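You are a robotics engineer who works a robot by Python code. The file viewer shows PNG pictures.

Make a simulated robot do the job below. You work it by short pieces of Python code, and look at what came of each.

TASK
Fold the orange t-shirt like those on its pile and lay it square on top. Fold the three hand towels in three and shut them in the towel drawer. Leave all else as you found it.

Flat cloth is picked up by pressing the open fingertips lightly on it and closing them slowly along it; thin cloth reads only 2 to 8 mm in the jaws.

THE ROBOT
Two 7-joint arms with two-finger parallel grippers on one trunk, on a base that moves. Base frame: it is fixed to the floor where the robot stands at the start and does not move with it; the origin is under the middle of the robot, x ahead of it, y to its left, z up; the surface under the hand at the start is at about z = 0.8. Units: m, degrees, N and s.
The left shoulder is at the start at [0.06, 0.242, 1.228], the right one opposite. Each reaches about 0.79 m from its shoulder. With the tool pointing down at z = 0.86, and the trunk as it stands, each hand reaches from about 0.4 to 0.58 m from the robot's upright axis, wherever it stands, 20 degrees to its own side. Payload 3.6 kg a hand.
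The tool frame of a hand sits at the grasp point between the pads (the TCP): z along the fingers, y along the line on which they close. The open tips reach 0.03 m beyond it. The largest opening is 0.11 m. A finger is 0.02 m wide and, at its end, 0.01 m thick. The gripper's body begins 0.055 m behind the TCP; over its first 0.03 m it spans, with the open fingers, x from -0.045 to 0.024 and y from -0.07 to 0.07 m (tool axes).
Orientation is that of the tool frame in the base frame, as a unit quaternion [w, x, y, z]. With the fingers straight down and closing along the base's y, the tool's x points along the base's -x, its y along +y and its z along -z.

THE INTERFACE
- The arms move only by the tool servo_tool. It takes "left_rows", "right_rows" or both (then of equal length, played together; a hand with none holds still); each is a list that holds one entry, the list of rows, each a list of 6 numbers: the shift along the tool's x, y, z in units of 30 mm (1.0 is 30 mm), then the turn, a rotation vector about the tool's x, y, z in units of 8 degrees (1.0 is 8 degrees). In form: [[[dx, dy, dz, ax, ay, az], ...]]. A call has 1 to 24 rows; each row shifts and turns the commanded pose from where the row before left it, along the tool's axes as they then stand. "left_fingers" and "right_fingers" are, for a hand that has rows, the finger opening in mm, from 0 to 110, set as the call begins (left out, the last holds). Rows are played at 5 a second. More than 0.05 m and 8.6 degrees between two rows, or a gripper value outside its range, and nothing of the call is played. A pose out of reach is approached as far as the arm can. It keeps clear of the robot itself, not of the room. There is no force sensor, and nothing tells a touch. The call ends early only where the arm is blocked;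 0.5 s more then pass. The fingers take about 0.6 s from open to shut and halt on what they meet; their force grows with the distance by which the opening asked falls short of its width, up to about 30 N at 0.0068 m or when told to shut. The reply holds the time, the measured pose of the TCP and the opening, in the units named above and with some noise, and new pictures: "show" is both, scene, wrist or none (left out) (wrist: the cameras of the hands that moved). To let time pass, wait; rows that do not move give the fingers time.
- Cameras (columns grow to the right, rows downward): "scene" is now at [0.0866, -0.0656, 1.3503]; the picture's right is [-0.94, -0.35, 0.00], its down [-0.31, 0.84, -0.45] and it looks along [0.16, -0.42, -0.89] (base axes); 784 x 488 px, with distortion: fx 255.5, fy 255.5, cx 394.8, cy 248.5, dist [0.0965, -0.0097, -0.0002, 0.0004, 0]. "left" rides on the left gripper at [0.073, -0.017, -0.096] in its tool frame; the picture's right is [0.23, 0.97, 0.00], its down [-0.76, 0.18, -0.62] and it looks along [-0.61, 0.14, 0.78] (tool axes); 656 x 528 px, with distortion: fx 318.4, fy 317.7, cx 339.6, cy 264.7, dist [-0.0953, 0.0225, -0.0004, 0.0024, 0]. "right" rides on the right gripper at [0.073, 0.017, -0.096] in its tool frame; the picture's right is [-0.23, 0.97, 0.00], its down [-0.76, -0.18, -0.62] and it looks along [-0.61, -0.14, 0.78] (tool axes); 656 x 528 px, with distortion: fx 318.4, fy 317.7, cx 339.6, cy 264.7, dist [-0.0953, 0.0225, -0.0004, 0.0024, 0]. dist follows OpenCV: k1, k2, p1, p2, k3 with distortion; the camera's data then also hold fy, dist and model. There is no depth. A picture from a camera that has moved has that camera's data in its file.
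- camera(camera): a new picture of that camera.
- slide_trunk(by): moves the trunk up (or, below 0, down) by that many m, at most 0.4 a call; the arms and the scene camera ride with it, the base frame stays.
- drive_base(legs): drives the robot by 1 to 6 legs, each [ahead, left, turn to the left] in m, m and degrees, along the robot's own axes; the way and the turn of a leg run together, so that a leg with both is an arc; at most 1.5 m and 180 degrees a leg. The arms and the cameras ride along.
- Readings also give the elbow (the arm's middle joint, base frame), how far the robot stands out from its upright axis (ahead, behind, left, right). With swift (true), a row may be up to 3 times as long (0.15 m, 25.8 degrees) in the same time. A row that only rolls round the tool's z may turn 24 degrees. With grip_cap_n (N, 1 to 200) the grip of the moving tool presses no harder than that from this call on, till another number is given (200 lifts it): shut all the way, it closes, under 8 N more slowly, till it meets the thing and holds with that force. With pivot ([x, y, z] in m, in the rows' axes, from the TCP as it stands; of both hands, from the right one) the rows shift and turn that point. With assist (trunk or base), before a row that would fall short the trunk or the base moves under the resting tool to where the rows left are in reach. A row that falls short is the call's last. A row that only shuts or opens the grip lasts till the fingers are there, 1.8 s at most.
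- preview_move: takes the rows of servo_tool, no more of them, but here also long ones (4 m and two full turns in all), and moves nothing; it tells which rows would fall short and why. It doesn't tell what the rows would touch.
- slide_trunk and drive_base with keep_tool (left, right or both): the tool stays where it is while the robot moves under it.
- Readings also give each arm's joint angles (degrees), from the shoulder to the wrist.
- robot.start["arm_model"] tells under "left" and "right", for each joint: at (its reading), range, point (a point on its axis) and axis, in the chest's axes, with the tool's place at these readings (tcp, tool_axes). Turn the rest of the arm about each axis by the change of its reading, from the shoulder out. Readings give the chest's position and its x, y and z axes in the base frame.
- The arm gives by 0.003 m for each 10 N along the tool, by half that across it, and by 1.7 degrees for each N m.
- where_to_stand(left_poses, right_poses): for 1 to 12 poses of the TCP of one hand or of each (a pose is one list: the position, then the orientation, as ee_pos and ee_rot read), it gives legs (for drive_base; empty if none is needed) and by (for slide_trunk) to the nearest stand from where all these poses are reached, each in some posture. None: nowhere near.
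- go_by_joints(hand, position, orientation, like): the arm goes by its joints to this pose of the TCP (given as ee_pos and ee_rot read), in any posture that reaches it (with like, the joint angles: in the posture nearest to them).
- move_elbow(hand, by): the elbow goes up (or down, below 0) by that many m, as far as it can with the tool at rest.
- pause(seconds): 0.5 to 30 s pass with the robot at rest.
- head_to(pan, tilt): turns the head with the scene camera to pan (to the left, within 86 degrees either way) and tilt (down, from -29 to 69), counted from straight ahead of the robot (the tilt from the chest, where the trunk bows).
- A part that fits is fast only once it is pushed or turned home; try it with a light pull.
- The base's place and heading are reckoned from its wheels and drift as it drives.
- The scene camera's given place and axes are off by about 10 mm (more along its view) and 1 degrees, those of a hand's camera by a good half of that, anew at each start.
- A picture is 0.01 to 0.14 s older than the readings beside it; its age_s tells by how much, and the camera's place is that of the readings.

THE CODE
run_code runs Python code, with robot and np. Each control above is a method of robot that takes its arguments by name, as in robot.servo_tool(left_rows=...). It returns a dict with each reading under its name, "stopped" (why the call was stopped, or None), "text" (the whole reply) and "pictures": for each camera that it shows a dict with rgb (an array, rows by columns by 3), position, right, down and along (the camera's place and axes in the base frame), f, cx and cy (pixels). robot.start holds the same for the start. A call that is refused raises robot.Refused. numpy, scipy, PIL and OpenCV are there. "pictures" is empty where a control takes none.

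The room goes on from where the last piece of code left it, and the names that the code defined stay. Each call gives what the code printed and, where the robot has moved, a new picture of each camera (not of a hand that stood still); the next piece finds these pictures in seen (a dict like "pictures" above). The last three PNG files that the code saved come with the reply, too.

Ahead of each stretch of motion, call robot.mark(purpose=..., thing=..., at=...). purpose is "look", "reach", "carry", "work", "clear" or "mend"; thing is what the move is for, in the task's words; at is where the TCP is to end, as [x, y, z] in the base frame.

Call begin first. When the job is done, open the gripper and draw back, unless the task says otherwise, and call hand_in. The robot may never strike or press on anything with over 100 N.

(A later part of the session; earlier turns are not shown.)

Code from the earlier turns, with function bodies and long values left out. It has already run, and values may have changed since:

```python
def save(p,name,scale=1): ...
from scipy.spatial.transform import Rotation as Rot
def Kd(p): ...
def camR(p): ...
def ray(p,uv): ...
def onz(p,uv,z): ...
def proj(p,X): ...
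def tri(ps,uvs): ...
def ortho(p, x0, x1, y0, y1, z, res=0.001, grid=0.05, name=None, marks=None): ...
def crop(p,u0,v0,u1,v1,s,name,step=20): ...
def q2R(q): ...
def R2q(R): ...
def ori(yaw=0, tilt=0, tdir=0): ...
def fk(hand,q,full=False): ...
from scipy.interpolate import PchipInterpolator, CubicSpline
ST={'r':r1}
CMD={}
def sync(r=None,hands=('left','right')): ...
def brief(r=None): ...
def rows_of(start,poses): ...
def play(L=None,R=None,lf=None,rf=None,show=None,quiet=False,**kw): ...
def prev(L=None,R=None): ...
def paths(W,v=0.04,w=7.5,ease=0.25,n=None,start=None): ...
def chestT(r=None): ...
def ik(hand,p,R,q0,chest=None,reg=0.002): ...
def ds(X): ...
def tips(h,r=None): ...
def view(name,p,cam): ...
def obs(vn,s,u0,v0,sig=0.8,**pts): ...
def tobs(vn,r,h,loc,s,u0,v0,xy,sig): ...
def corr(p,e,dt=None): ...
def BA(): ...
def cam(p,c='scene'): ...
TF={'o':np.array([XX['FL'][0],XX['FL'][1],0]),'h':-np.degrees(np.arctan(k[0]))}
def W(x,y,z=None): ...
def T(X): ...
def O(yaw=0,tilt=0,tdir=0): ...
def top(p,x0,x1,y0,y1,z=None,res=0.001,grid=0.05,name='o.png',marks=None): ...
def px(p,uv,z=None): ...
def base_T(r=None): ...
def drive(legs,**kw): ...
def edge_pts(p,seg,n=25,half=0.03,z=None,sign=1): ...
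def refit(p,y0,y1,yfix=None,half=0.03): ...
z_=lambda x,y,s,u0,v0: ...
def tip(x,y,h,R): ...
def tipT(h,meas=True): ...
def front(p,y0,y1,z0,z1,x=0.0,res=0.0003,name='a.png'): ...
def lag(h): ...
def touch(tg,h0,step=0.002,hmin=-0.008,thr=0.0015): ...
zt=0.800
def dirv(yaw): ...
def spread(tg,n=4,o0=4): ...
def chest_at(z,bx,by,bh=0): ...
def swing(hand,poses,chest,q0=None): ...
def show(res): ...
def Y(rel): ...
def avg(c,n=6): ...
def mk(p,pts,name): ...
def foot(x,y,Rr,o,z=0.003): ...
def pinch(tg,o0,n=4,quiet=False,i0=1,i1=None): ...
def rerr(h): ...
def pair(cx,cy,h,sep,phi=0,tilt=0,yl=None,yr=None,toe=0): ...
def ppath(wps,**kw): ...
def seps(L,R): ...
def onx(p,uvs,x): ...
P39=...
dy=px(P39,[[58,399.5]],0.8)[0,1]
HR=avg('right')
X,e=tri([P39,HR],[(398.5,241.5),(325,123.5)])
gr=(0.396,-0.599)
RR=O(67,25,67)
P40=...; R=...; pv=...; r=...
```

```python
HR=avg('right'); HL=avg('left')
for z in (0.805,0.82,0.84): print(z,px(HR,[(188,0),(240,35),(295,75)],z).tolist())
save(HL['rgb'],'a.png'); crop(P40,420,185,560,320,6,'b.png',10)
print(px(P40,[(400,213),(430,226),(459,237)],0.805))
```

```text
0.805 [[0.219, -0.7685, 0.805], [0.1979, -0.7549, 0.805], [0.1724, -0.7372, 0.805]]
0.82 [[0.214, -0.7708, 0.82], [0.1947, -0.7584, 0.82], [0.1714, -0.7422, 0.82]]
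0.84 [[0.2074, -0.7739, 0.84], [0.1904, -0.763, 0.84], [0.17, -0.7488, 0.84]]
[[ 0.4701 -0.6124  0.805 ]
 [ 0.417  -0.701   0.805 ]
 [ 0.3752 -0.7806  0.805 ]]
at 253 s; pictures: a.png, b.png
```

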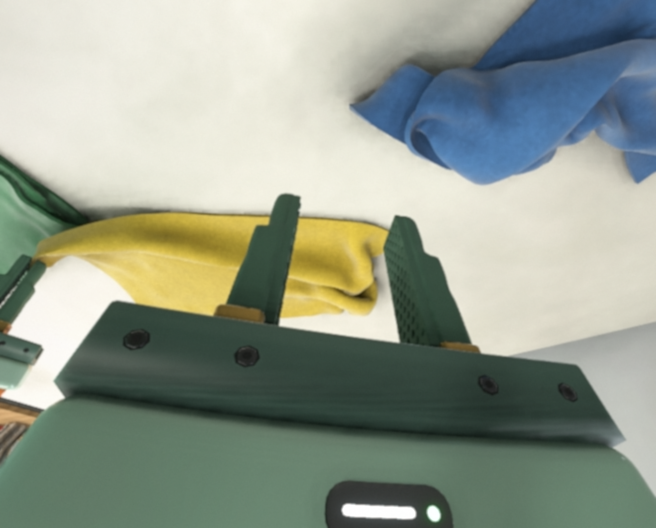

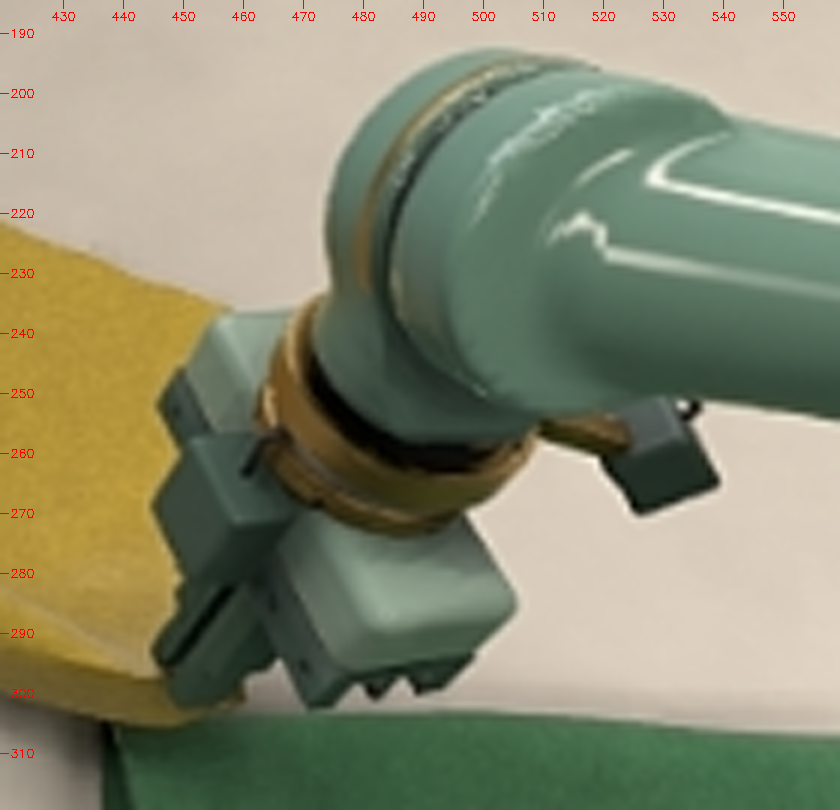

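```python
ch=chest_at(1.239,-0.245,-0.64,-26)
qL=ST['r']['left_joint angles']; qR=ST['r']['right_joint angles']
show(swing('left',[tip(0.315,-0.816,0.06,O(-120,12,-120)),tip(0.315,-0.816,0.002,O(-120,12,-120))],ch,qL)); show(swing('right',[CMD['right']],ch,qR))
robot.mark(purpose='reach',thing='yellow hand towel',at=W(0.315,-0.816,zt+0.035).tolist())
r=drive([[-0.002,-0.056,-26]],keep_tool='right'); print(tipT('left'),tipT('right'))
P41=avg('scene'); top(P41,-0.05,0.7,-1.1,-0.2,0.806,0.0009,0.05,'t.png')
```

```text
[79, 15, -90, 54, 113, -83, -32] err 0.000 0.0 elbow [0.2, -0.53, 1.15]
    [73, 10, -90, 43, 110, -77, -41] err 0.000 0.0 elbow [0.18, -0.55, 1.12]
    [79, -2, -95, 79, 109, -89, -24] err 0.000 0.0 elbow [-0.02, -0.98, 1.14]
t=257.4 stopped=None
 left p=[0.4768, -0.5975, 1.0112] err_mm=[0.0, 0.0, 0.0] ang=0.0 open=0.0424 q=[81.1, 63.0, -79.6, 117.3, 110.5, -96.6, 38.6] elbow=[0.4761, -0.2749, 1.2001]
 right p=[0.3315, -0.6854, 0.9116] err_mm=[0.0, 0.0, 0.0] ang=0.0 open=0.0039 q=[72.0, -1.7, -86.6, 79.4, 105.3, -98.5, -21.4] elbow=[0.0881, -0.881, 1.1131]
 base=[-0.0275, -0.5011, -42.2] chest=[0.0006, -0.5257, 1.2396] out=[0.49, 0.3, 0.58, 0.3]
base in table frame [ -0.2438  -0.6384 -25.6563]
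[ 0.2687 -0.5922  0.1799] [ 0.151  -0.7069  0.0802]
at 257 s; pictures: scene, right, left, t.png
```

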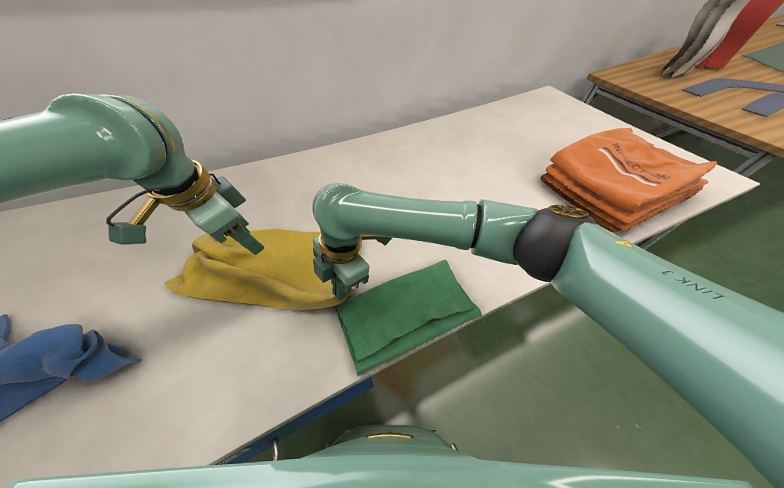

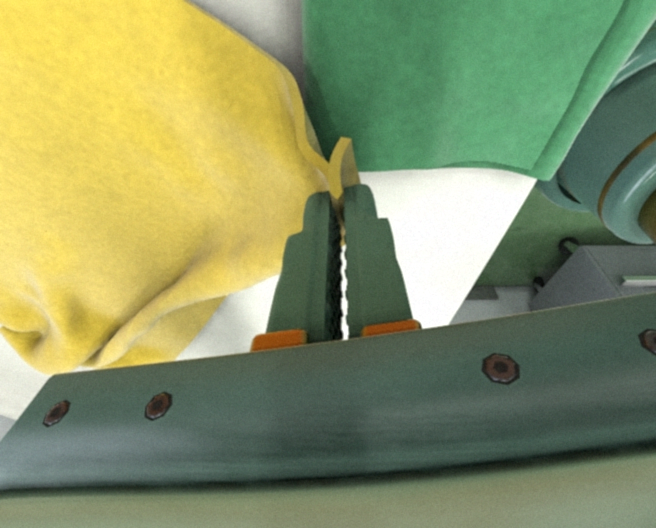

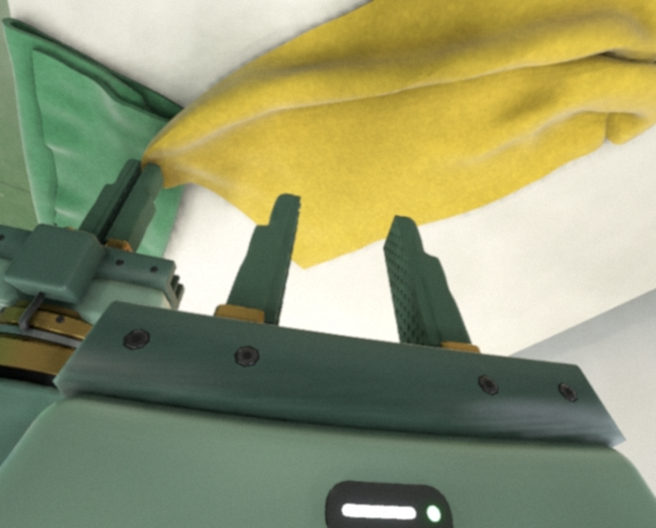

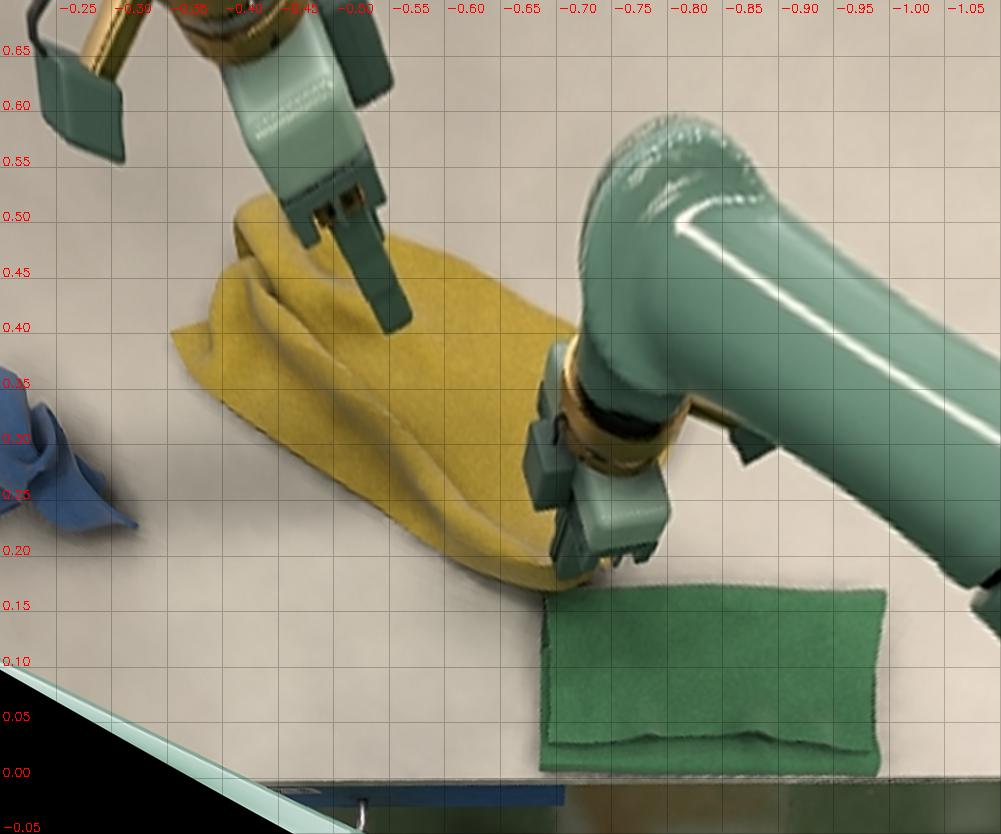

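```python
HL=avg('left'); q=px(HL,[(302,268),(255,222),(384,238),(440,219)],0.805); print(q)
y2=q[0,:2]; e1=q[1,:2]-y2; e1/=np.linalg.norm(e1); e2=q[2,:2]-y2; e2/=np.linalg.norm(e2); print(e1,e2,np.degrees(np.arctan2(-e1[1],-e1[0])))
yawl=np.degrees(np.arctan2(-e1[1],-e1[0]))-90
gl=tuple(y2+0.036*e1+0.009*e2); RL=O(yawl,12,yawl); print(gl,yawl)
L,_=paths({'left':[tip(0.33,-0.72,0.13,O(-95,12,-95)),tip(*gl,0.04,RL)]},v=0.035,w=8,ease=0.5)
pv=prev(L+[tip(*gl,0.0,RL)],None)
if 'every row' in pv['text']:
    robot.mark(purpose='reach',thing='yellow hand towel',at=tip(*gl,0.005,RL)[0].tolist())
    r=play(L,None,show='both'); HL=avg('left'); mk(HL,foot(*gl,RL,42),'a.png')
```

```text
[[ 0.3437 -0.8251  0.805 ]
 [ 0.2568 -0.7816  0.805 ]
 [ 0.4018 -0.7154  0.805 ]
 [ 0.4365 -0.6543  0.805 ]]
[-0.89422129  0.44762516] [0.46803576 0.88370952] -26.59141830798843
(np.float64(0.31572035538154), np.float64(-0.8010321086124568)) -116.59141830798843
PREVIEW: every row is in reach
t=260.2 stopped=None
 left p=[0.4663, -0.8111, 0.8708] err_mm=[-0.5, 0.7, -0.6] ang=0.1 open=0.0424 q=[70.1, 15.9, -75.5, 56.2, 101.4, -88.9, -27.8] elbow=[0.4239, -0.5061, 1.1098]
 right p=[0.3314, -0.6854, 0.9118] err_mm=[-0.1, 0.0, 0.2] ang=0.0 open=0.0039 q=[72.0, -1.6, -86.6, 79.4, 105.3, -98.5, -21.4] elbow=[0.0881, -0.881, 1.1131]
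 base=[-0.0274, -0.501, -42.2] chest=[0.0005, -0.526, 1.2396] out=[0.63, 0.3, 0.37, 0.3]
at 260 s; pictures: scene, left, a.png
```

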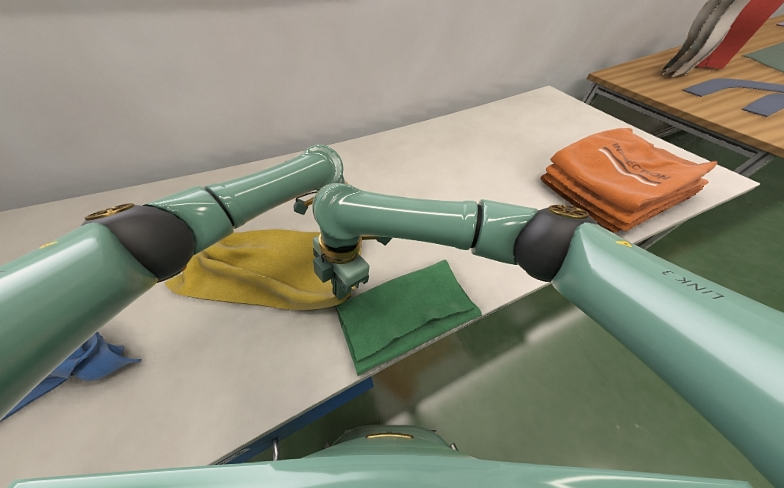

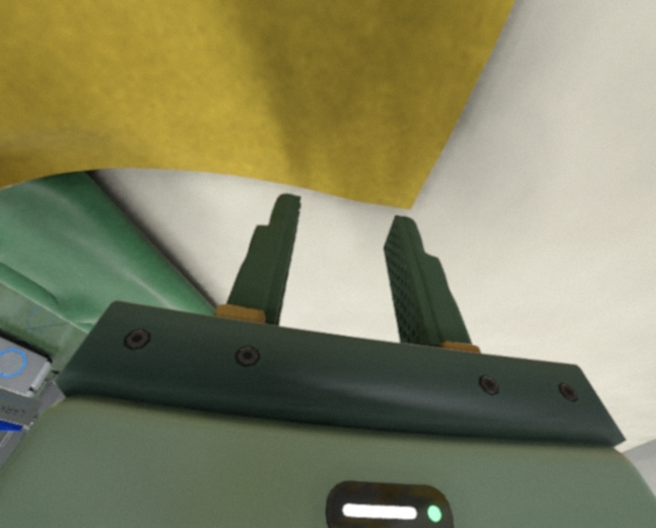

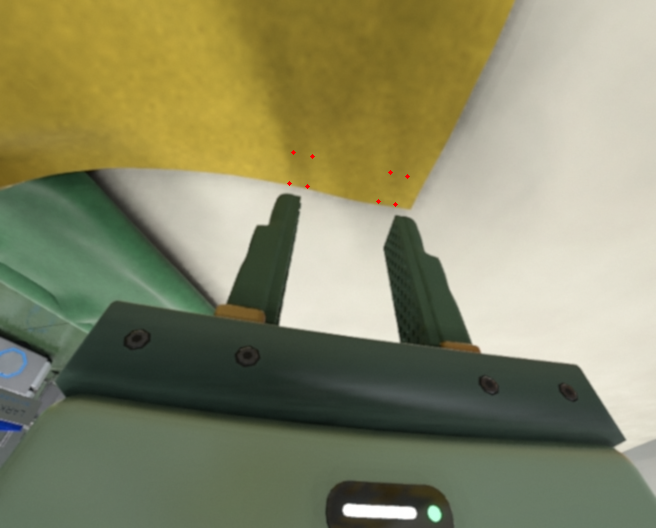

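```python
gl=tuple(y2+0.038*e1+0.010*e2)
L,_=paths({'left':[tip(*gl,0.006,RL)]},v=0.012,ease=0.6)
r=play(L,None); print(lag('left'))
hh=touch({'left':(*gl,RL)},0.006,step=0.0025,hmin=-0.005,thr=0.0025); print(hh,rerr('left'))
r=pinch({'left':(*gl,hh['left'],RL,*(0.018*e1))},42,n=4); print(tipT('left'),tipT('right'))
```

```text
t=261.7 stopped=None
 left p=[0.466, -0.8099, 0.8382] err_mm=[-0.1, -0.2, 0.8] ang=0.1 open=0.0424 q=[67.4, 13.6, -75.3, 50.9, 98.4, -84.7, -32.6] elbow=[0.4119, -0.5121, 1.096]
 right p=[0.3311, -0.6854, 0.9118] err_mm=[-0.4, 0.0, 0.2] ang=0.0 open=0.0039 q=[72.0, -1.6, -86.6, 79.4, 105.3, -98.5, -21.4] elbow=[0.0881, -0.881, 1.1131]
 base=[-0.0274, -0.501, -42.2] chest=[0.0001, -0.5258, 1.2397] out=[0.63, 0.3, 0.36, 0.3]
0.0007764550698080575
left cmd h 0.0035 meas [ 0.3143 -0.7991  0.0063] lag 0.0028 t 262.1
{'left': 0.0035} [-0.18  0.03  0.09]
t 262.9 {'left': (0.0314, 0.0028)}
t 263.8 {'left': (0.0206, 0.0026)}
t 264.6 {'left': (0.0099, 0.0028)}
t 265.6 {'left': (0.004, 0.0027)}
[ 0.2988 -0.7916  0.0062] [ 0.1508 -0.707   0.0804]
at 266 s; pictures: scene, left
```

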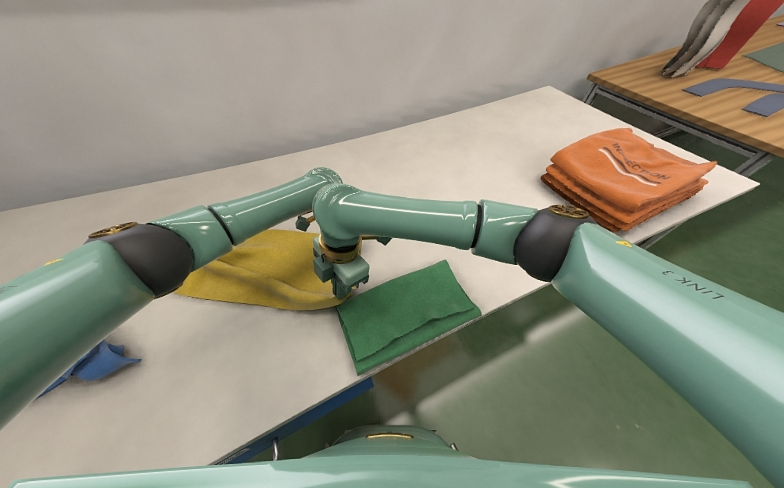

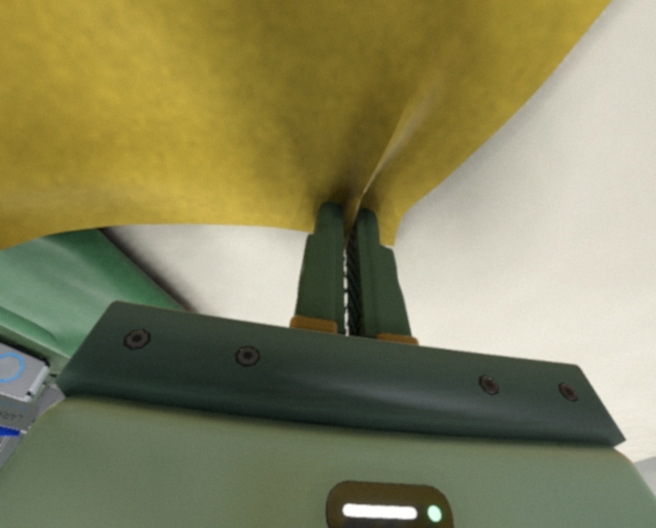

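```python
def pair2(cx,cy,h,sep,phi=0,tl=0,tr=0,yl=0,yr=180,dxl=0,dxr=0,dhl=0,dhr=0):
    a=np.radians(phi); u=np.array([-np.sin(a),np.cos(a)]); f=np.array([np.cos(a),np.sin(a)]); c=np.array([cx,cy])
    return tip(*(c+u*sep/2+f*dxl),h+dhl,O(phi+yl,tl,phi)),tip(*(c-u*sep/2+f*dxr),h+dhr,O(phi+yr,tr,phi))
def ppath2(wps,**kw):
    ps=[pair2(*w) for w in wps]
    return paths({'left':[p[0] for p in ps],'right':[p[1] for p in ps]},**kw)
bh=base_T()[2]
L,R=ppath2([(0.245,-0.738,0.15,0.186,-112,16,-5,0,205),(0.285,-0.725,0.32,0.188,-88,26,8,0,188),(0.31,-0.76,0.48,0.19,-58,44,22,0,180),(0.29,-0.85,0.54,0.19,bh,55,32,0,180)],v=0.04,w=7.5)
print(len(L),seps(L,R)); pv=prev(L,R)
```

```text
22 [0.184 0.183 0.183 0.183 0.185 0.188 0.19  0.19  0.19  0.189 0.187 0.184
 0.182 0.183 0.186 0.191 0.194 0.194 0.192 0.191 0.19  0.19 ]
PREVIEW: every row is in reach
at 266 s; pictures: scene
```

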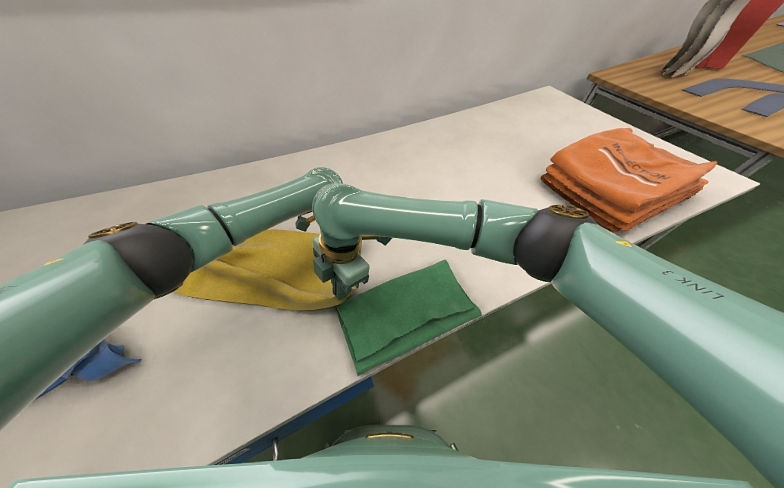

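```python
def ppath3(wps,v=0.04,w=7.5,ease=0.3,start=None,blend=5):
    """wps[0] describes the present state; interpolation in the pair's own parameters"""
    dflt=[0,0,0,0,0,0,0,0,180,0,0,0,0]
    A=np.array([list(x)+dflt[len(x):] for x in wps],float); ps=[pair2(*a) for a in A]
    seg=[max(max(np.linalg.norm(ps[i+1][k][0]-ps[i][k][0])/v,np.degrees((ps[i][k][1].inv()*ps[i+1][k][1]).magnitude())/w) for k in (0,1))+1e-3 for i in range(len(A)-1)]
    t=np.r_[0,np.cumsum(seg)]; N=max(1,int(np.ceil(t[-1]*(1+0.8*ease)))); s0=start or CMD
    while True:
        u=np.arange(1,N+1)/N; u=(1-ease)*u+ease*(3*u**2-2*u**3)
        Q=[pair2(*a) for a in PchipInterpolator(t,A)(u*t[-1])]; out=[]; ok=True
        for k,h in enumerate(('left','right')):
            dp=s0[h][0]-ps[0][k][0]; dr=(s0[h][1]*ps[0][k][1].inv()).as_rotvec(); b=min(blend,N)
            o=[(q[k][0]+dp*max(0,1-(i+1)/b),Rot.from_rotvec(dr*max(0,1-(i+1)/b))*q[k][1]) for i,q in enumerate(Q)]
            rw=np.array(rows_of(s0[h],o))
            if np.linalg.norm(rw[:,:3],axis=1).max()*0.03>0.0495 or np.linalg.norm(rw[:,3:],axis=1).max()*8>8.5: ok=False
            out.append(o)
        if ok: return out
        N+=1
L,R=ppath3([(0.2248,-0.7493,0.042,0.1705,-119.8,12,-9,3,225,0,0,-0.0385,0.0385),(0.245,-0.738,0.15,0.186,-112,16,-5,0,205),(0.285,-0.725,0.32,0.188,-88,26,8,0,188),(0.31,-0.76,0.48,0.189,-58,44,22),(0.29,-0.85,0.54,0.189,bh,55,32)])
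print(len(L),seps(L,R)); pv=prev(L,R)
if 'every row' in pv['text']:
    robot.mark(purpose='work',thing='yellow hand towel',at=L[-1][0].tolist())
    r=play(L,R,show='both')
```

```text
22 [0.183 0.181 0.182 0.184 0.186 0.186 0.187 0.187 0.188 0.188 0.188 0.188
 0.189 0.189 0.189 0.189 0.189 0.189 0.189 0.189 0.189 0.189]
PREVIEW: every row is in reach
t=271.2 stopped=None
 left p=[0.4667, -0.7707, 1.3655] err_mm=[-2.5, -1.3, 0.1] ang=0.1 open=0.0040 q=[124.9, 33.2, -81.4, 102.0, 101.6, -107.5, 101.7] elbow=[0.4539, -0.4141, 1.375]
 right p=[0.3488, -0.9169, 1.3702] err_mm=[0.1, -1.6, -0.5] ang=0.2 open=0.0039 q=[117.4, 8.3, -63.1, 67.7, 123.2, -139.2, -73.1] elbow=[0.0499, -0.925, 1.363]
 base=[-0.0274, -0.501, -42.2] chest=[0.0006, -0.5262, 1.2389] out=[0.58, 0.3, 0.45, 0.34]
at 271 s; pictures: scene, right, left
```

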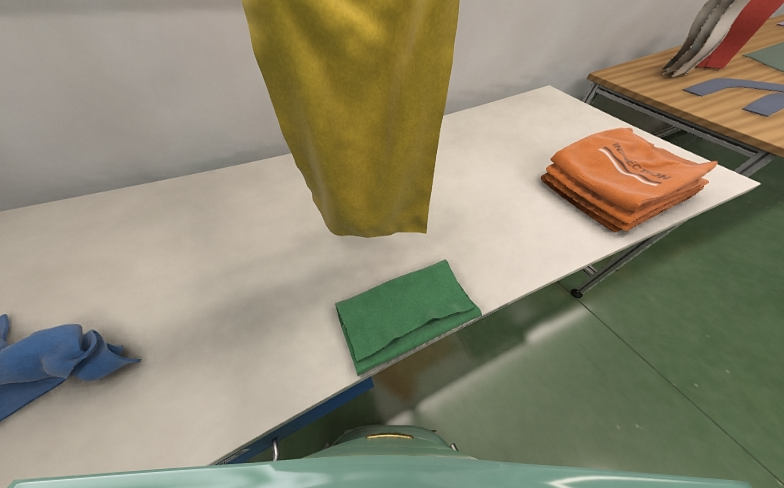

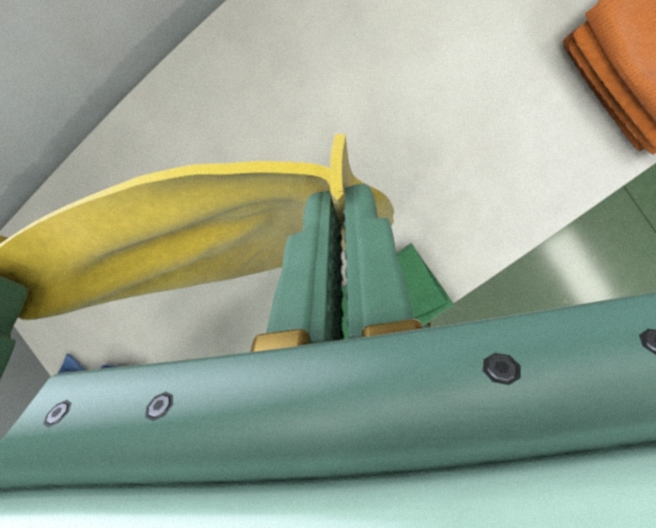

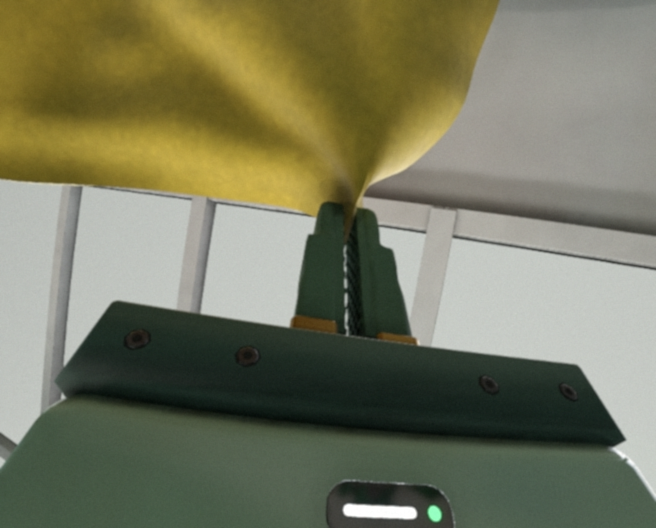

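```python
robot.mark(purpose='carry',thing='yellow hand towel',at=W(0.21,-0.385,zt+0.565).tolist())
r=drive([[-0.143,0.0885,26.1]])
P42=avg('scene'); refit(P42,-0.05,-0.66); print(px(P42,[[0,0]]))
save(P42['rgb'],'s.png'); print(tipT('left'),tipT('right'))
```

```text
t=273.6 stopped=None
 left p=[0.4562, -0.3855, 1.3651] err_mm=[0.0, 0.0, 0.0] ang=0.0 open=0.0040 q=[125.0, 33.1, -81.6, 101.9, 101.7, -107.6, 102.0] elbow=[0.2881, -0.0699, 1.3751]
 right p=[0.4134, -0.5688, 1.3703] err_mm=[0.0, 0.0, 0.0] ang=0.0 open=0.0038 q=[117.4, 8.2, -63.1, 67.7, 123.2, -139.2, -73.1] elbow=[0.1479, -0.7052, 1.3629]
 base=[-0.1092, -0.3577, -16.6] chest=[-0.0704, -0.3689, 1.2388] out=[0.59, 0.32, 0.45, 0.34]
base in table frame [-0.363  -0.5242 -0.0563]
edge n 40 x at mid 0.0015 angle -0.20 rms 0.0005
base in table frame [-0.365  -0.5229 -0.2546]
[[2.0082 1.7913 0.8   ]]
[ 0.2099 -0.3903  0.5397] [ 0.2118 -0.5784  0.5396]
at 274 s; pictures: scene, right, left, s.png
```

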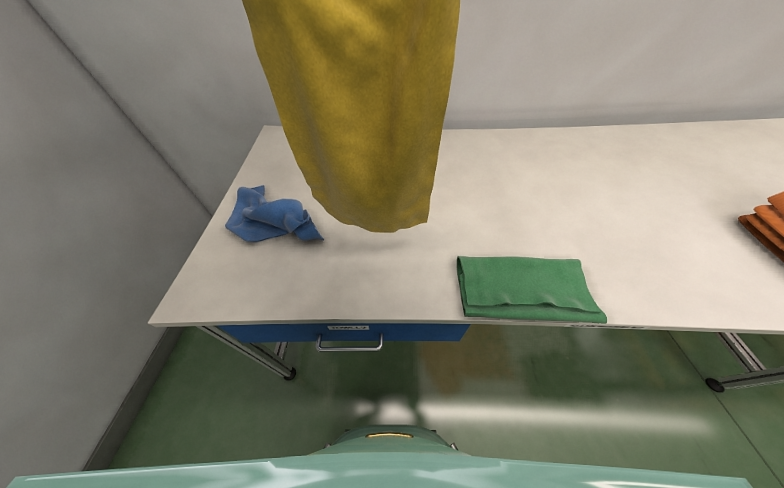

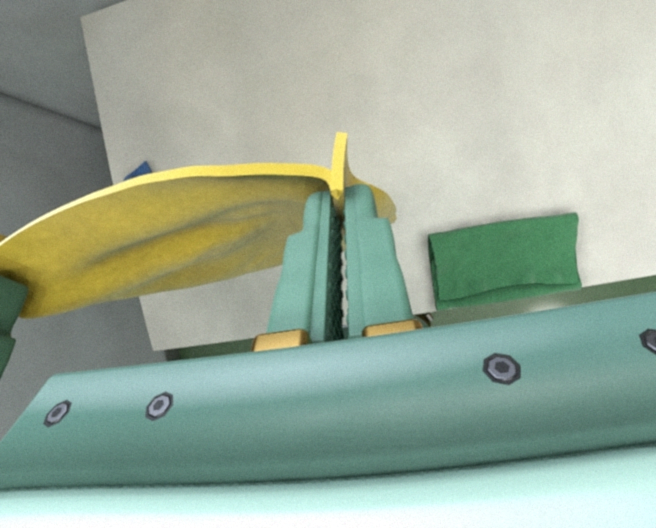

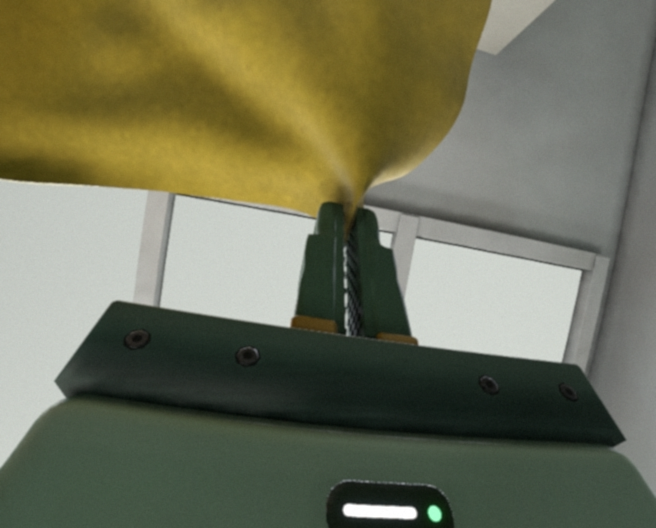

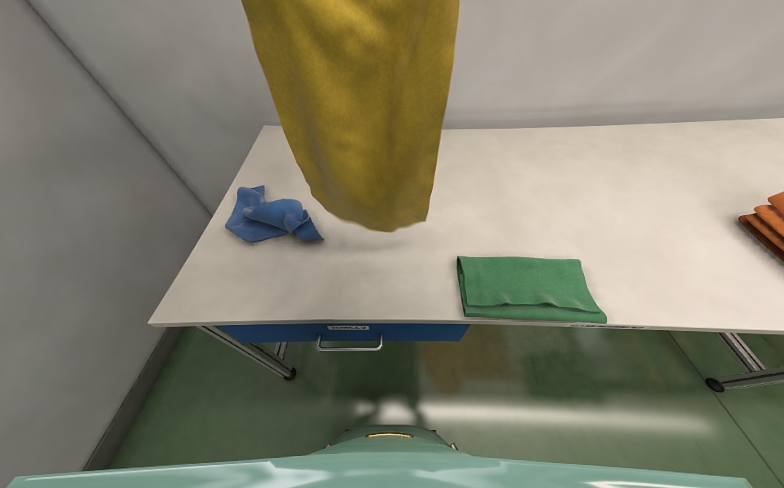

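```python
P42=avg('scene'); print(px(P42,[[148.5,323.5]],0.8))
dy=px(P42,[[148.5,323.5]],0.8)[0,1]; TF['o']=W(0,dy,0); print(np.round(base_T(),4),tipT('left'),tipT('right'))
crop(P42,270,120,470,260,5,'a.png')
print(px(P42,[(458,257),(464,316),(324,239.5)],0.81))
for x in (0.17,0.19,0.21,0.23): print(x,onx(P42,[(428,222),(385,232),(340,220),(312,193)],x).tolist())
```

```text
[[-0.0012 -0.004   0.8   ]]
[-0.365  -0.5189 -0.2546] [ 0.2099 -0.3863  0.5397] [ 0.2118 -0.5744  0.5396]
[[ 0.1688 -0.6977  0.81  ]
 [ 0.0047 -0.686   0.81  ]
 [ 0.2258 -0.3298  0.81  ]]
0.17 [[0.17, -0.601, 0.946], [0.17, -0.503, 0.91], [0.17, -0.403, 0.95], [0.17, -0.361, 1.027]]
0.19 [[0.19, -0.606, 0.925], [0.19, -0.503, 0.887], [0.19, -0.398, 0.929], [0.19, -0.353, 1.01]]
0.21 [[0.21, -0.61, 0.903], [0.21, -0.502, 0.863], [0.21, -0.392, 0.907], [0.21, -0.345, 0.992]]
0.23 [[0.23, -0.614, 0.881], [0.23, -0.501, 0.84], [0.23, -0.386, 0.886], [0.23, -0.337, 0.974]]
at 276 s; pictures: a.png
```

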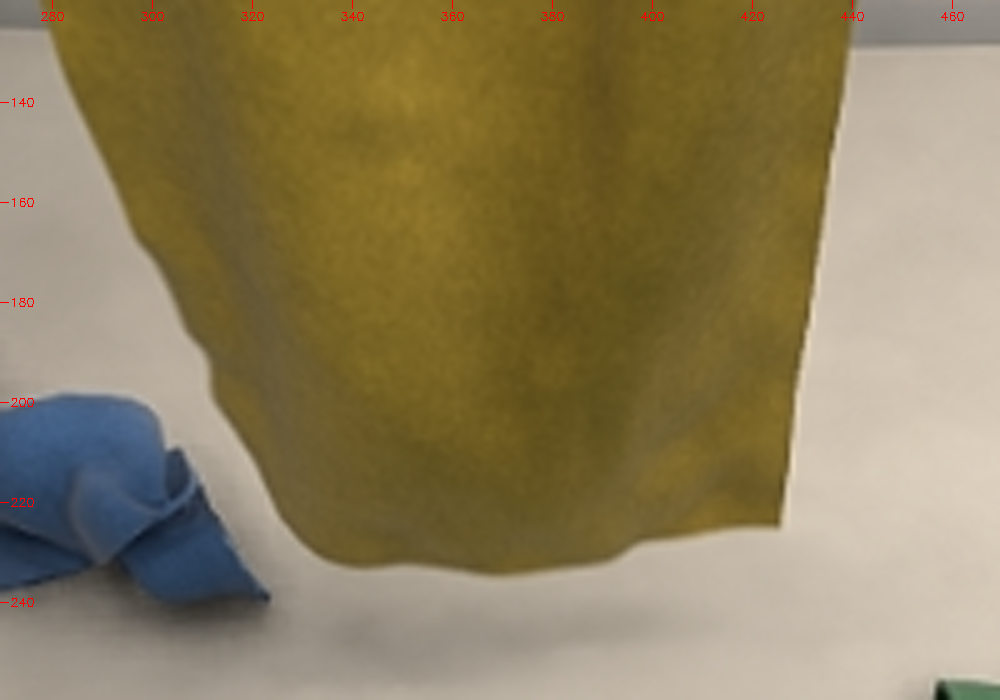

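```python
cy=-0.513; s=0.192
L1,R1=ppath3([(0.211,-0.48,0.54,0.189,0,55,32),(0.42,cy,0.512,s,0,58,58,0,180,0,0,0,-0.006)],v=0.03,ease=0.8)
st={'left':L1[-1],'right':R1[-1]}
L2,R2=ppath3([(0.42,cy,0.512,s,0,58,58,0,180,0,0,0,-0.006),(0.36,cy,0.449,s,0,55,52,0,180,0,0,0,-0.006),(0.20,cy,0.289,s,0,48,35,0,180,0,0,0,-0.006),(0.075,cy,0.164,s,0,35,15,0,180,0,0,0,-0.006)],v=0.026,ease=0.4,start=st)
print(len(L1),len(L2)); pv=prev(L1+L2,R1+R2)
if 'every row' in pv['text']:
    robot.mark(purpose='work',thing='yellow hand towel',at=L2[-1][0].tolist())
    r=play(L1,R1,show='scene'); Pa=cam(r['pictures']['scene']); save(Pa['rgb'],'a.png')
    r=play(L2,R2,show='both')
    P43=avg('scene'); top(P43,-0.1,0.6,-0.85,-0.2,0.803,0.001,0.05,'t.png')
```

```text
12 25
PREVIEW: every row is in reach
t=281.7 stopped=None
 left p=[0.6476, -0.4719, 1.3368] err_mm=[-0.8, 1.8, 0.4] ang=0.2 open=0.0040 q=[112.6, 3.4, -77.1, 36.0, 76.7, -73.7, 56.8] elbow=[0.2999, -0.237, 1.333]
 right p=[0.5931, -0.6566, 1.3304] err_mm=[-1.2, 1.3, 0.0] ang=0.1 open=0.0038 q=[107.9, -1.4, -60.5, 33.0, 62.6, -77.8, -125.3] elbow=[0.1781, -0.6598, 1.315]
 base=[-0.1092, -0.3577, -16.6] chest=[-0.0705, -0.3685, 1.2389] out=[0.79, 0.32, 0.3, 0.3]
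t=288.5 stopped=None
 left p=[0.3259, -0.3775, 0.9949] err_mm=[0.7, 1.4, 0.6] ang=0.2 open=0.0040 q=[89.3, 33.4, -102.1, 131.3, 75.3, -108.0, 137.2] elbow=[0.3211, -0.0789, 1.1978]
 right p=[0.2794, -0.5644, 0.9896] err_mm=[-0.9, 1.4, 0.0] ang=0.2 open=0.0038 q=[73.9, 29.5, -77.8, 117.4, 99.3, -120.4, -56.6] elbow=[0.098, -0.8051, 1.1349]
 base=[-0.1092, -0.3577, -16.6] chest=[-0.0708, -0.3688, 1.2387] out=[0.5, 0.32, 0.45, 0.43]
at 289 s; pictures: scene, right, left, a.png, t.png
```

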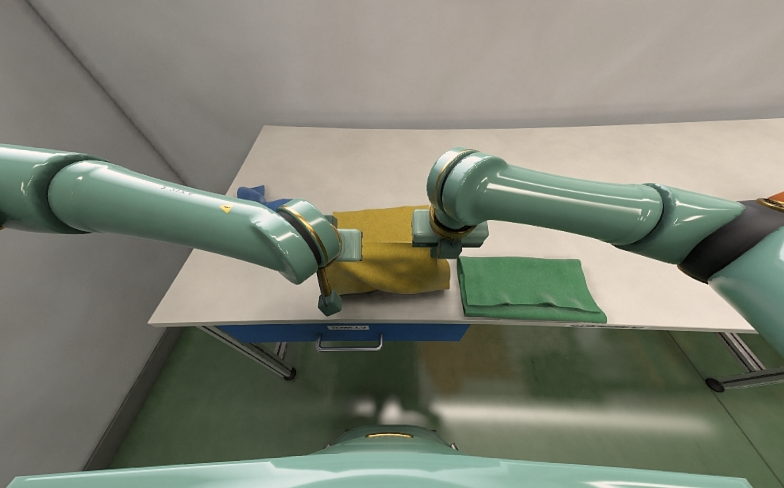

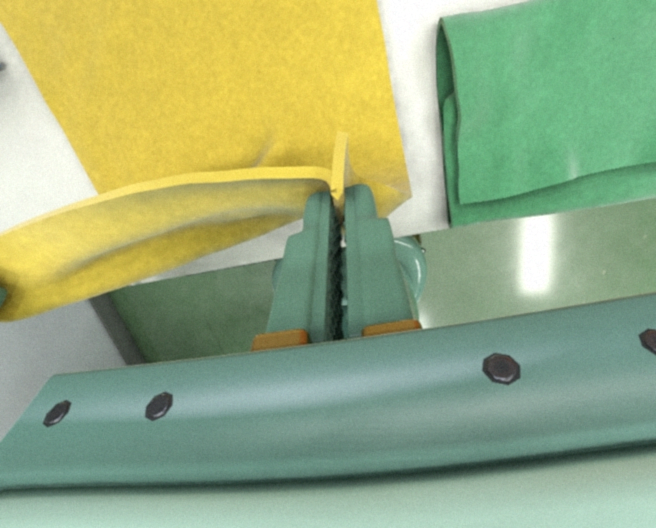

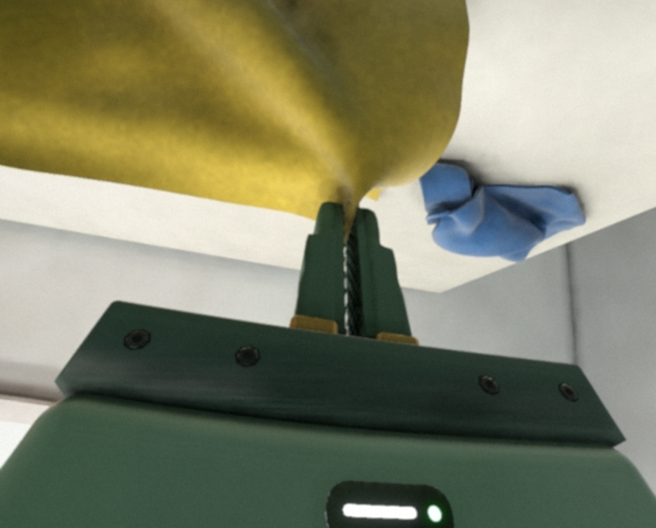

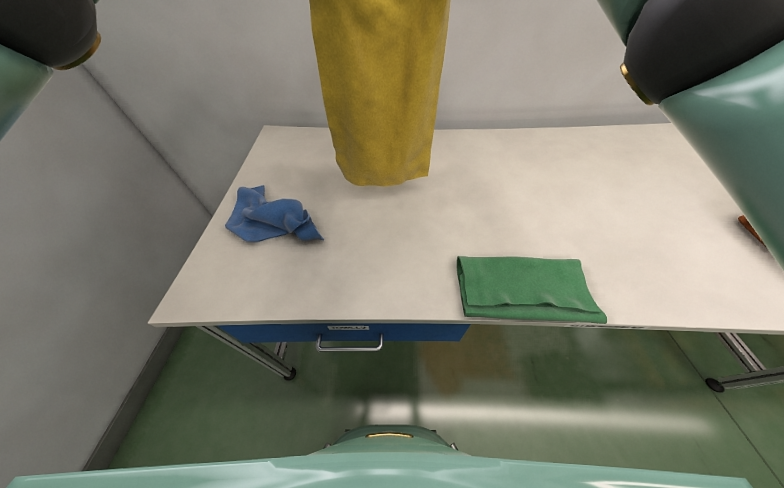

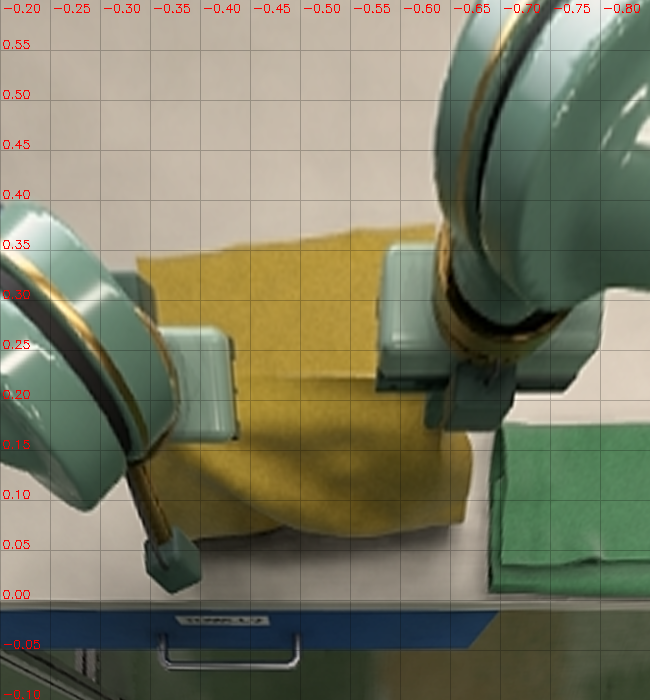

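```python
HR=avg('right')
a=px(HR,[(376,0),(411,196),(0,20),(100,195)],0.805); print(a)
print(np.degrees(np.arctan2(*(a[0]-a[1])[1::-1])),np.degrees(np.arctan2(*(a[2]-a[3])[1::-1])))
f=px(P43,[(333,212),(380,208.3),(429,205.5)],0.805); print(f)
ph=6.0; ax=np.array([np.cos(np.radians(ph)),np.sin(np.radians(ph))]); far=np.array([0.356,-0.4865])
def al(s_,off=0): return tuple(far-ax*s_+off*np.array([-ax[1],ax[0]]))
print(al(0.305),al(0.188))
w0=(0.075,cy,0.164,s,0,35,15,0,180,0,0,0,-0.006)
w1=(*al(0.305),0.124,s,ph,28,6,0,180,0,-0.003,0,-0.005)
L1,R1=ppath3([w0,w1],v=0.022,ease=0.6); st={'left':L1[-1],'right':R1[-1]}
w3=(*al(0.206),0.026,s,ph,10,-10,0,180,0,-0.008,0,0)
L2,R2=ppath3([w1,(*al(0.252),0.064,s,ph,18,-4,0,180,0,-0.007,0,-0.002),w3],v=0.022,ease=0.5,start=st)
pv=prev(L1+L2,R1+R2)
```

```text
[[ 0.1933 -0.6483  0.805 ]
 [ 0.0416 -0.6542  0.805 ]
 [ 0.258  -0.341   0.805 ]
 [ 0.1028 -0.3603  0.805 ]]
2.2272564790637723 7.0886640470063425
[[ 0.338  -0.3382  0.805 ]
 [ 0.3564 -0.4818  0.805 ]
 [ 0.3704 -0.6367  0.805 ]]
(np.float64(0.052670821912676635), np.float64(-0.5183811812966344)) (np.float64(0.1690298836707646), np.float64(-0.5061513510943189))
PREVIEW: every row is in reach
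at 289 s; pictures: scene
```

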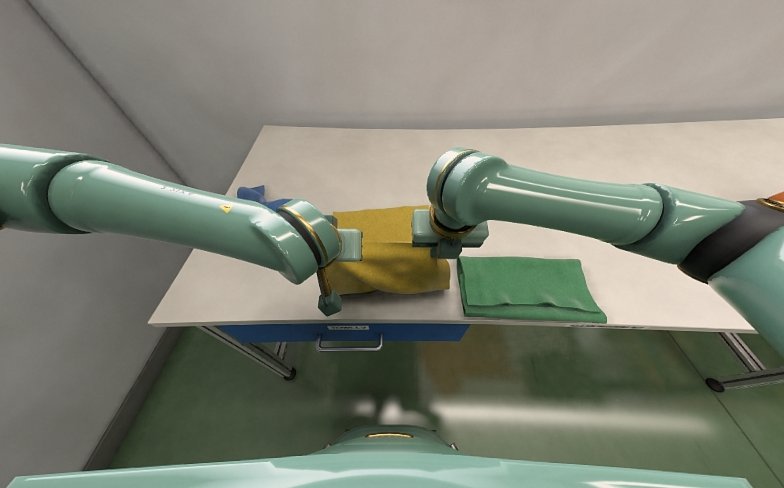

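```python
ph=5.2; ax=np.array([np.cos(np.radians(ph)),np.sin(np.radians(ph))]); far=np.array([0.355,-0.4855])
w1=(*al(0.305),0.124,s,ph,28,6,0,180,0,-0.003,0,-0.005)
L1,R1=ppath3([w0,w1],v=0.022,ease=0.6); st={'left':L1[-1],'right':R1[-1]}
w3=(*al(0.206),0.026,s,ph,10,-10,0,180,0,-0.008,0,0)
L2,R2=ppath3([w1,(*al(0.252),0.064,s,ph,18,-4,0,180,0,-0.007,0,-0.002),w3],v=0.022,ease=0.5,start=st)
pv=prev(L1+L2,R1+R2)
if 'every row' in pv['text']:
    robot.mark(purpose='work',thing='yellow hand towel',at=L2[-1][0].tolist())
    r=play(L1+L2,R1+R2,show='both')
    P44=avg('scene'); top(P44,-0.1,0.5,-0.8,-0.2,0.805,0.0008,0.05,'t.png')
```

```text
PREVIEW: every row is in reach
t=291.8 stopped=None
 left p=[0.4031, -0.3915, 0.8575] err_mm=[0.6, 1.7, 0.2] ang=0.2 open=0.0039 q=[76.0, 25.8, -97.4, 89.0, 85.8, -84.4, 99.8] elbow=[0.311, -0.1151, 1.1331]
 right p=[0.3674, -0.58, 0.8582] err_mm=[-0.3, 2.1, 0.9] ang=0.2 open=0.0038 q=[66.4, 8.7, -72.4, 57.3, 102.1, -112.0, -103.6] elbow=[0.138, -0.7041, 1.09]
 base=[-0.1092, -0.3577, -16.6] chest=[-0.0707, -0.3686, 1.2387] out=[0.64, 0.32, 0.42, 0.34]
at 292 s; pictures: scene, right, left, t.png
```

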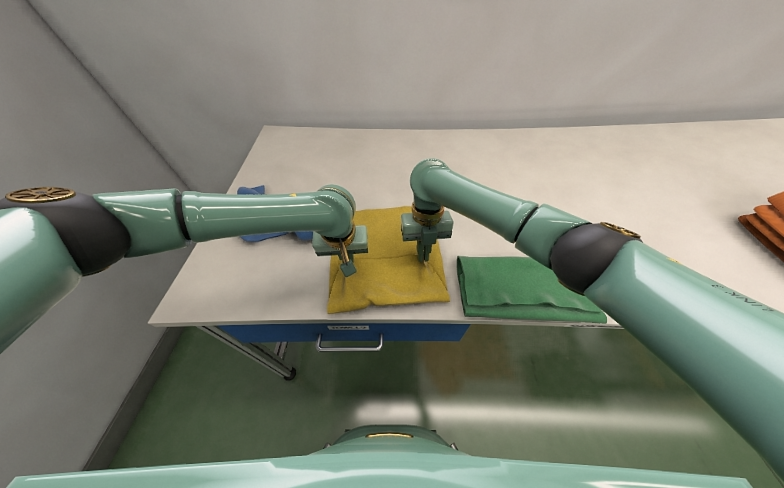

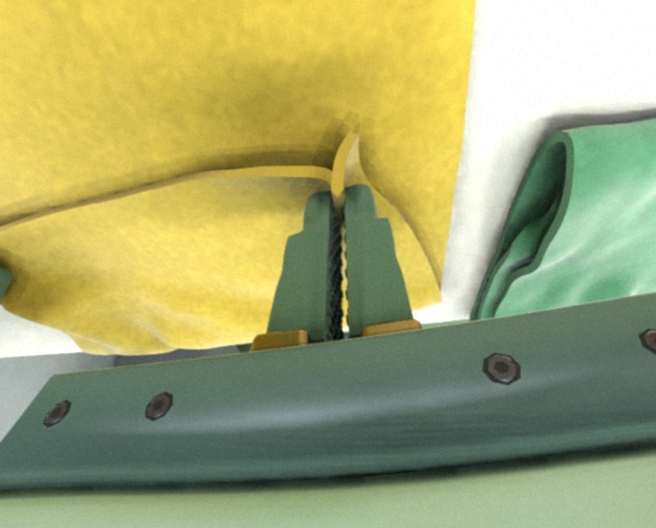

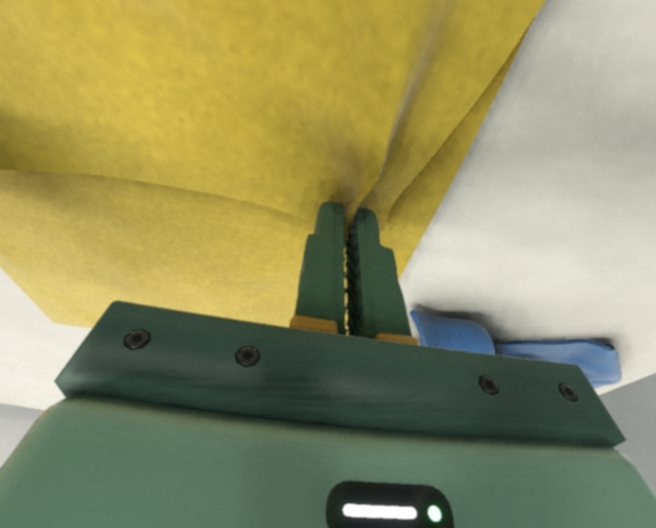

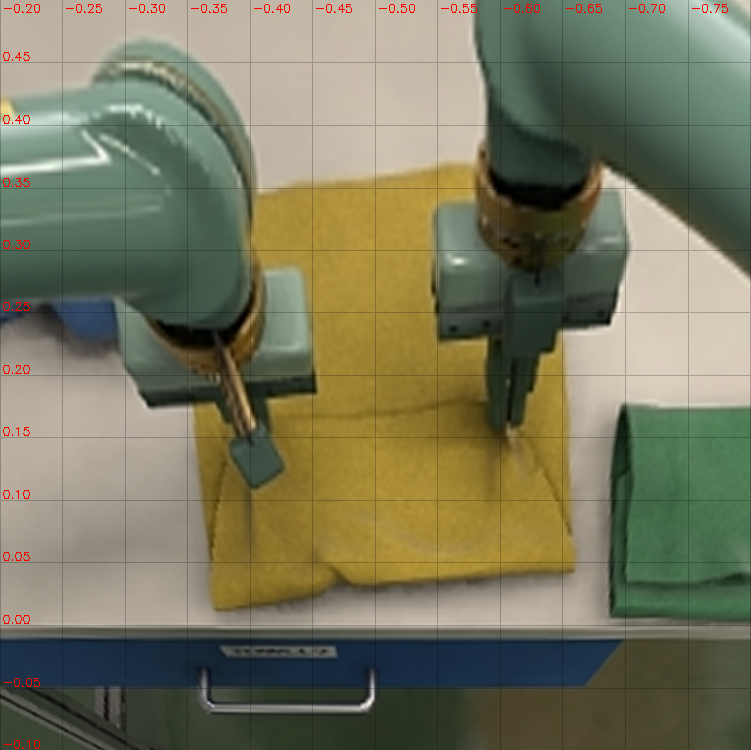

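```python
w4=(*al(0.187),0.0095,0.194,ph,6,-8,0,180,0,-0.008,0,0)
L,R=ppath3([w3,(*al(0.188),0.017,0.194,ph,7,-8,0,180,0,-0.008,0,0),w4],v=0.01,ease=0.5)
r=play(L,R); print(lag('left'),lag('right'),tipT('left'),tipT('right'))
P45=avg('scene'); top(P45,-0.1,0.5,-0.8,-0.2,0.805,0.0008,0.05,'t.png')
```

```text
t=293.2 stopped=None
 left p=[0.4234, -0.3954, 0.8423] err_mm=[0.1, 0.9, 1.9] ang=0.2 open=0.0039 q=[74.6, 22.1, -95.7, 77.6, 91.0, -83.5, 90.5] elbow=[0.3091, -0.1348, 1.1251]
 right p=[0.3845, -0.5845, 0.843] err_mm=[-0.7, 2.0, 2.4] ang=0.1 open=0.0038 q=[66.3, 5.4, -71.7, 49.2, 96.6, -106.6, -110.6] elbow=[0.144, -0.6861, 1.0897]
 base=[-0.1092, -0.3577, -16.6] chest=[-0.0713, -0.3685, 1.2388] out=[0.65, 0.32, 0.4, 0.32]
0.001919058506275384 0.002400226928152227 [ 0.1598 -0.4049  0.0114] [ 0.1684 -0.5981  0.0119]
at 293 s; pictures: scene, right, left, t.png
```

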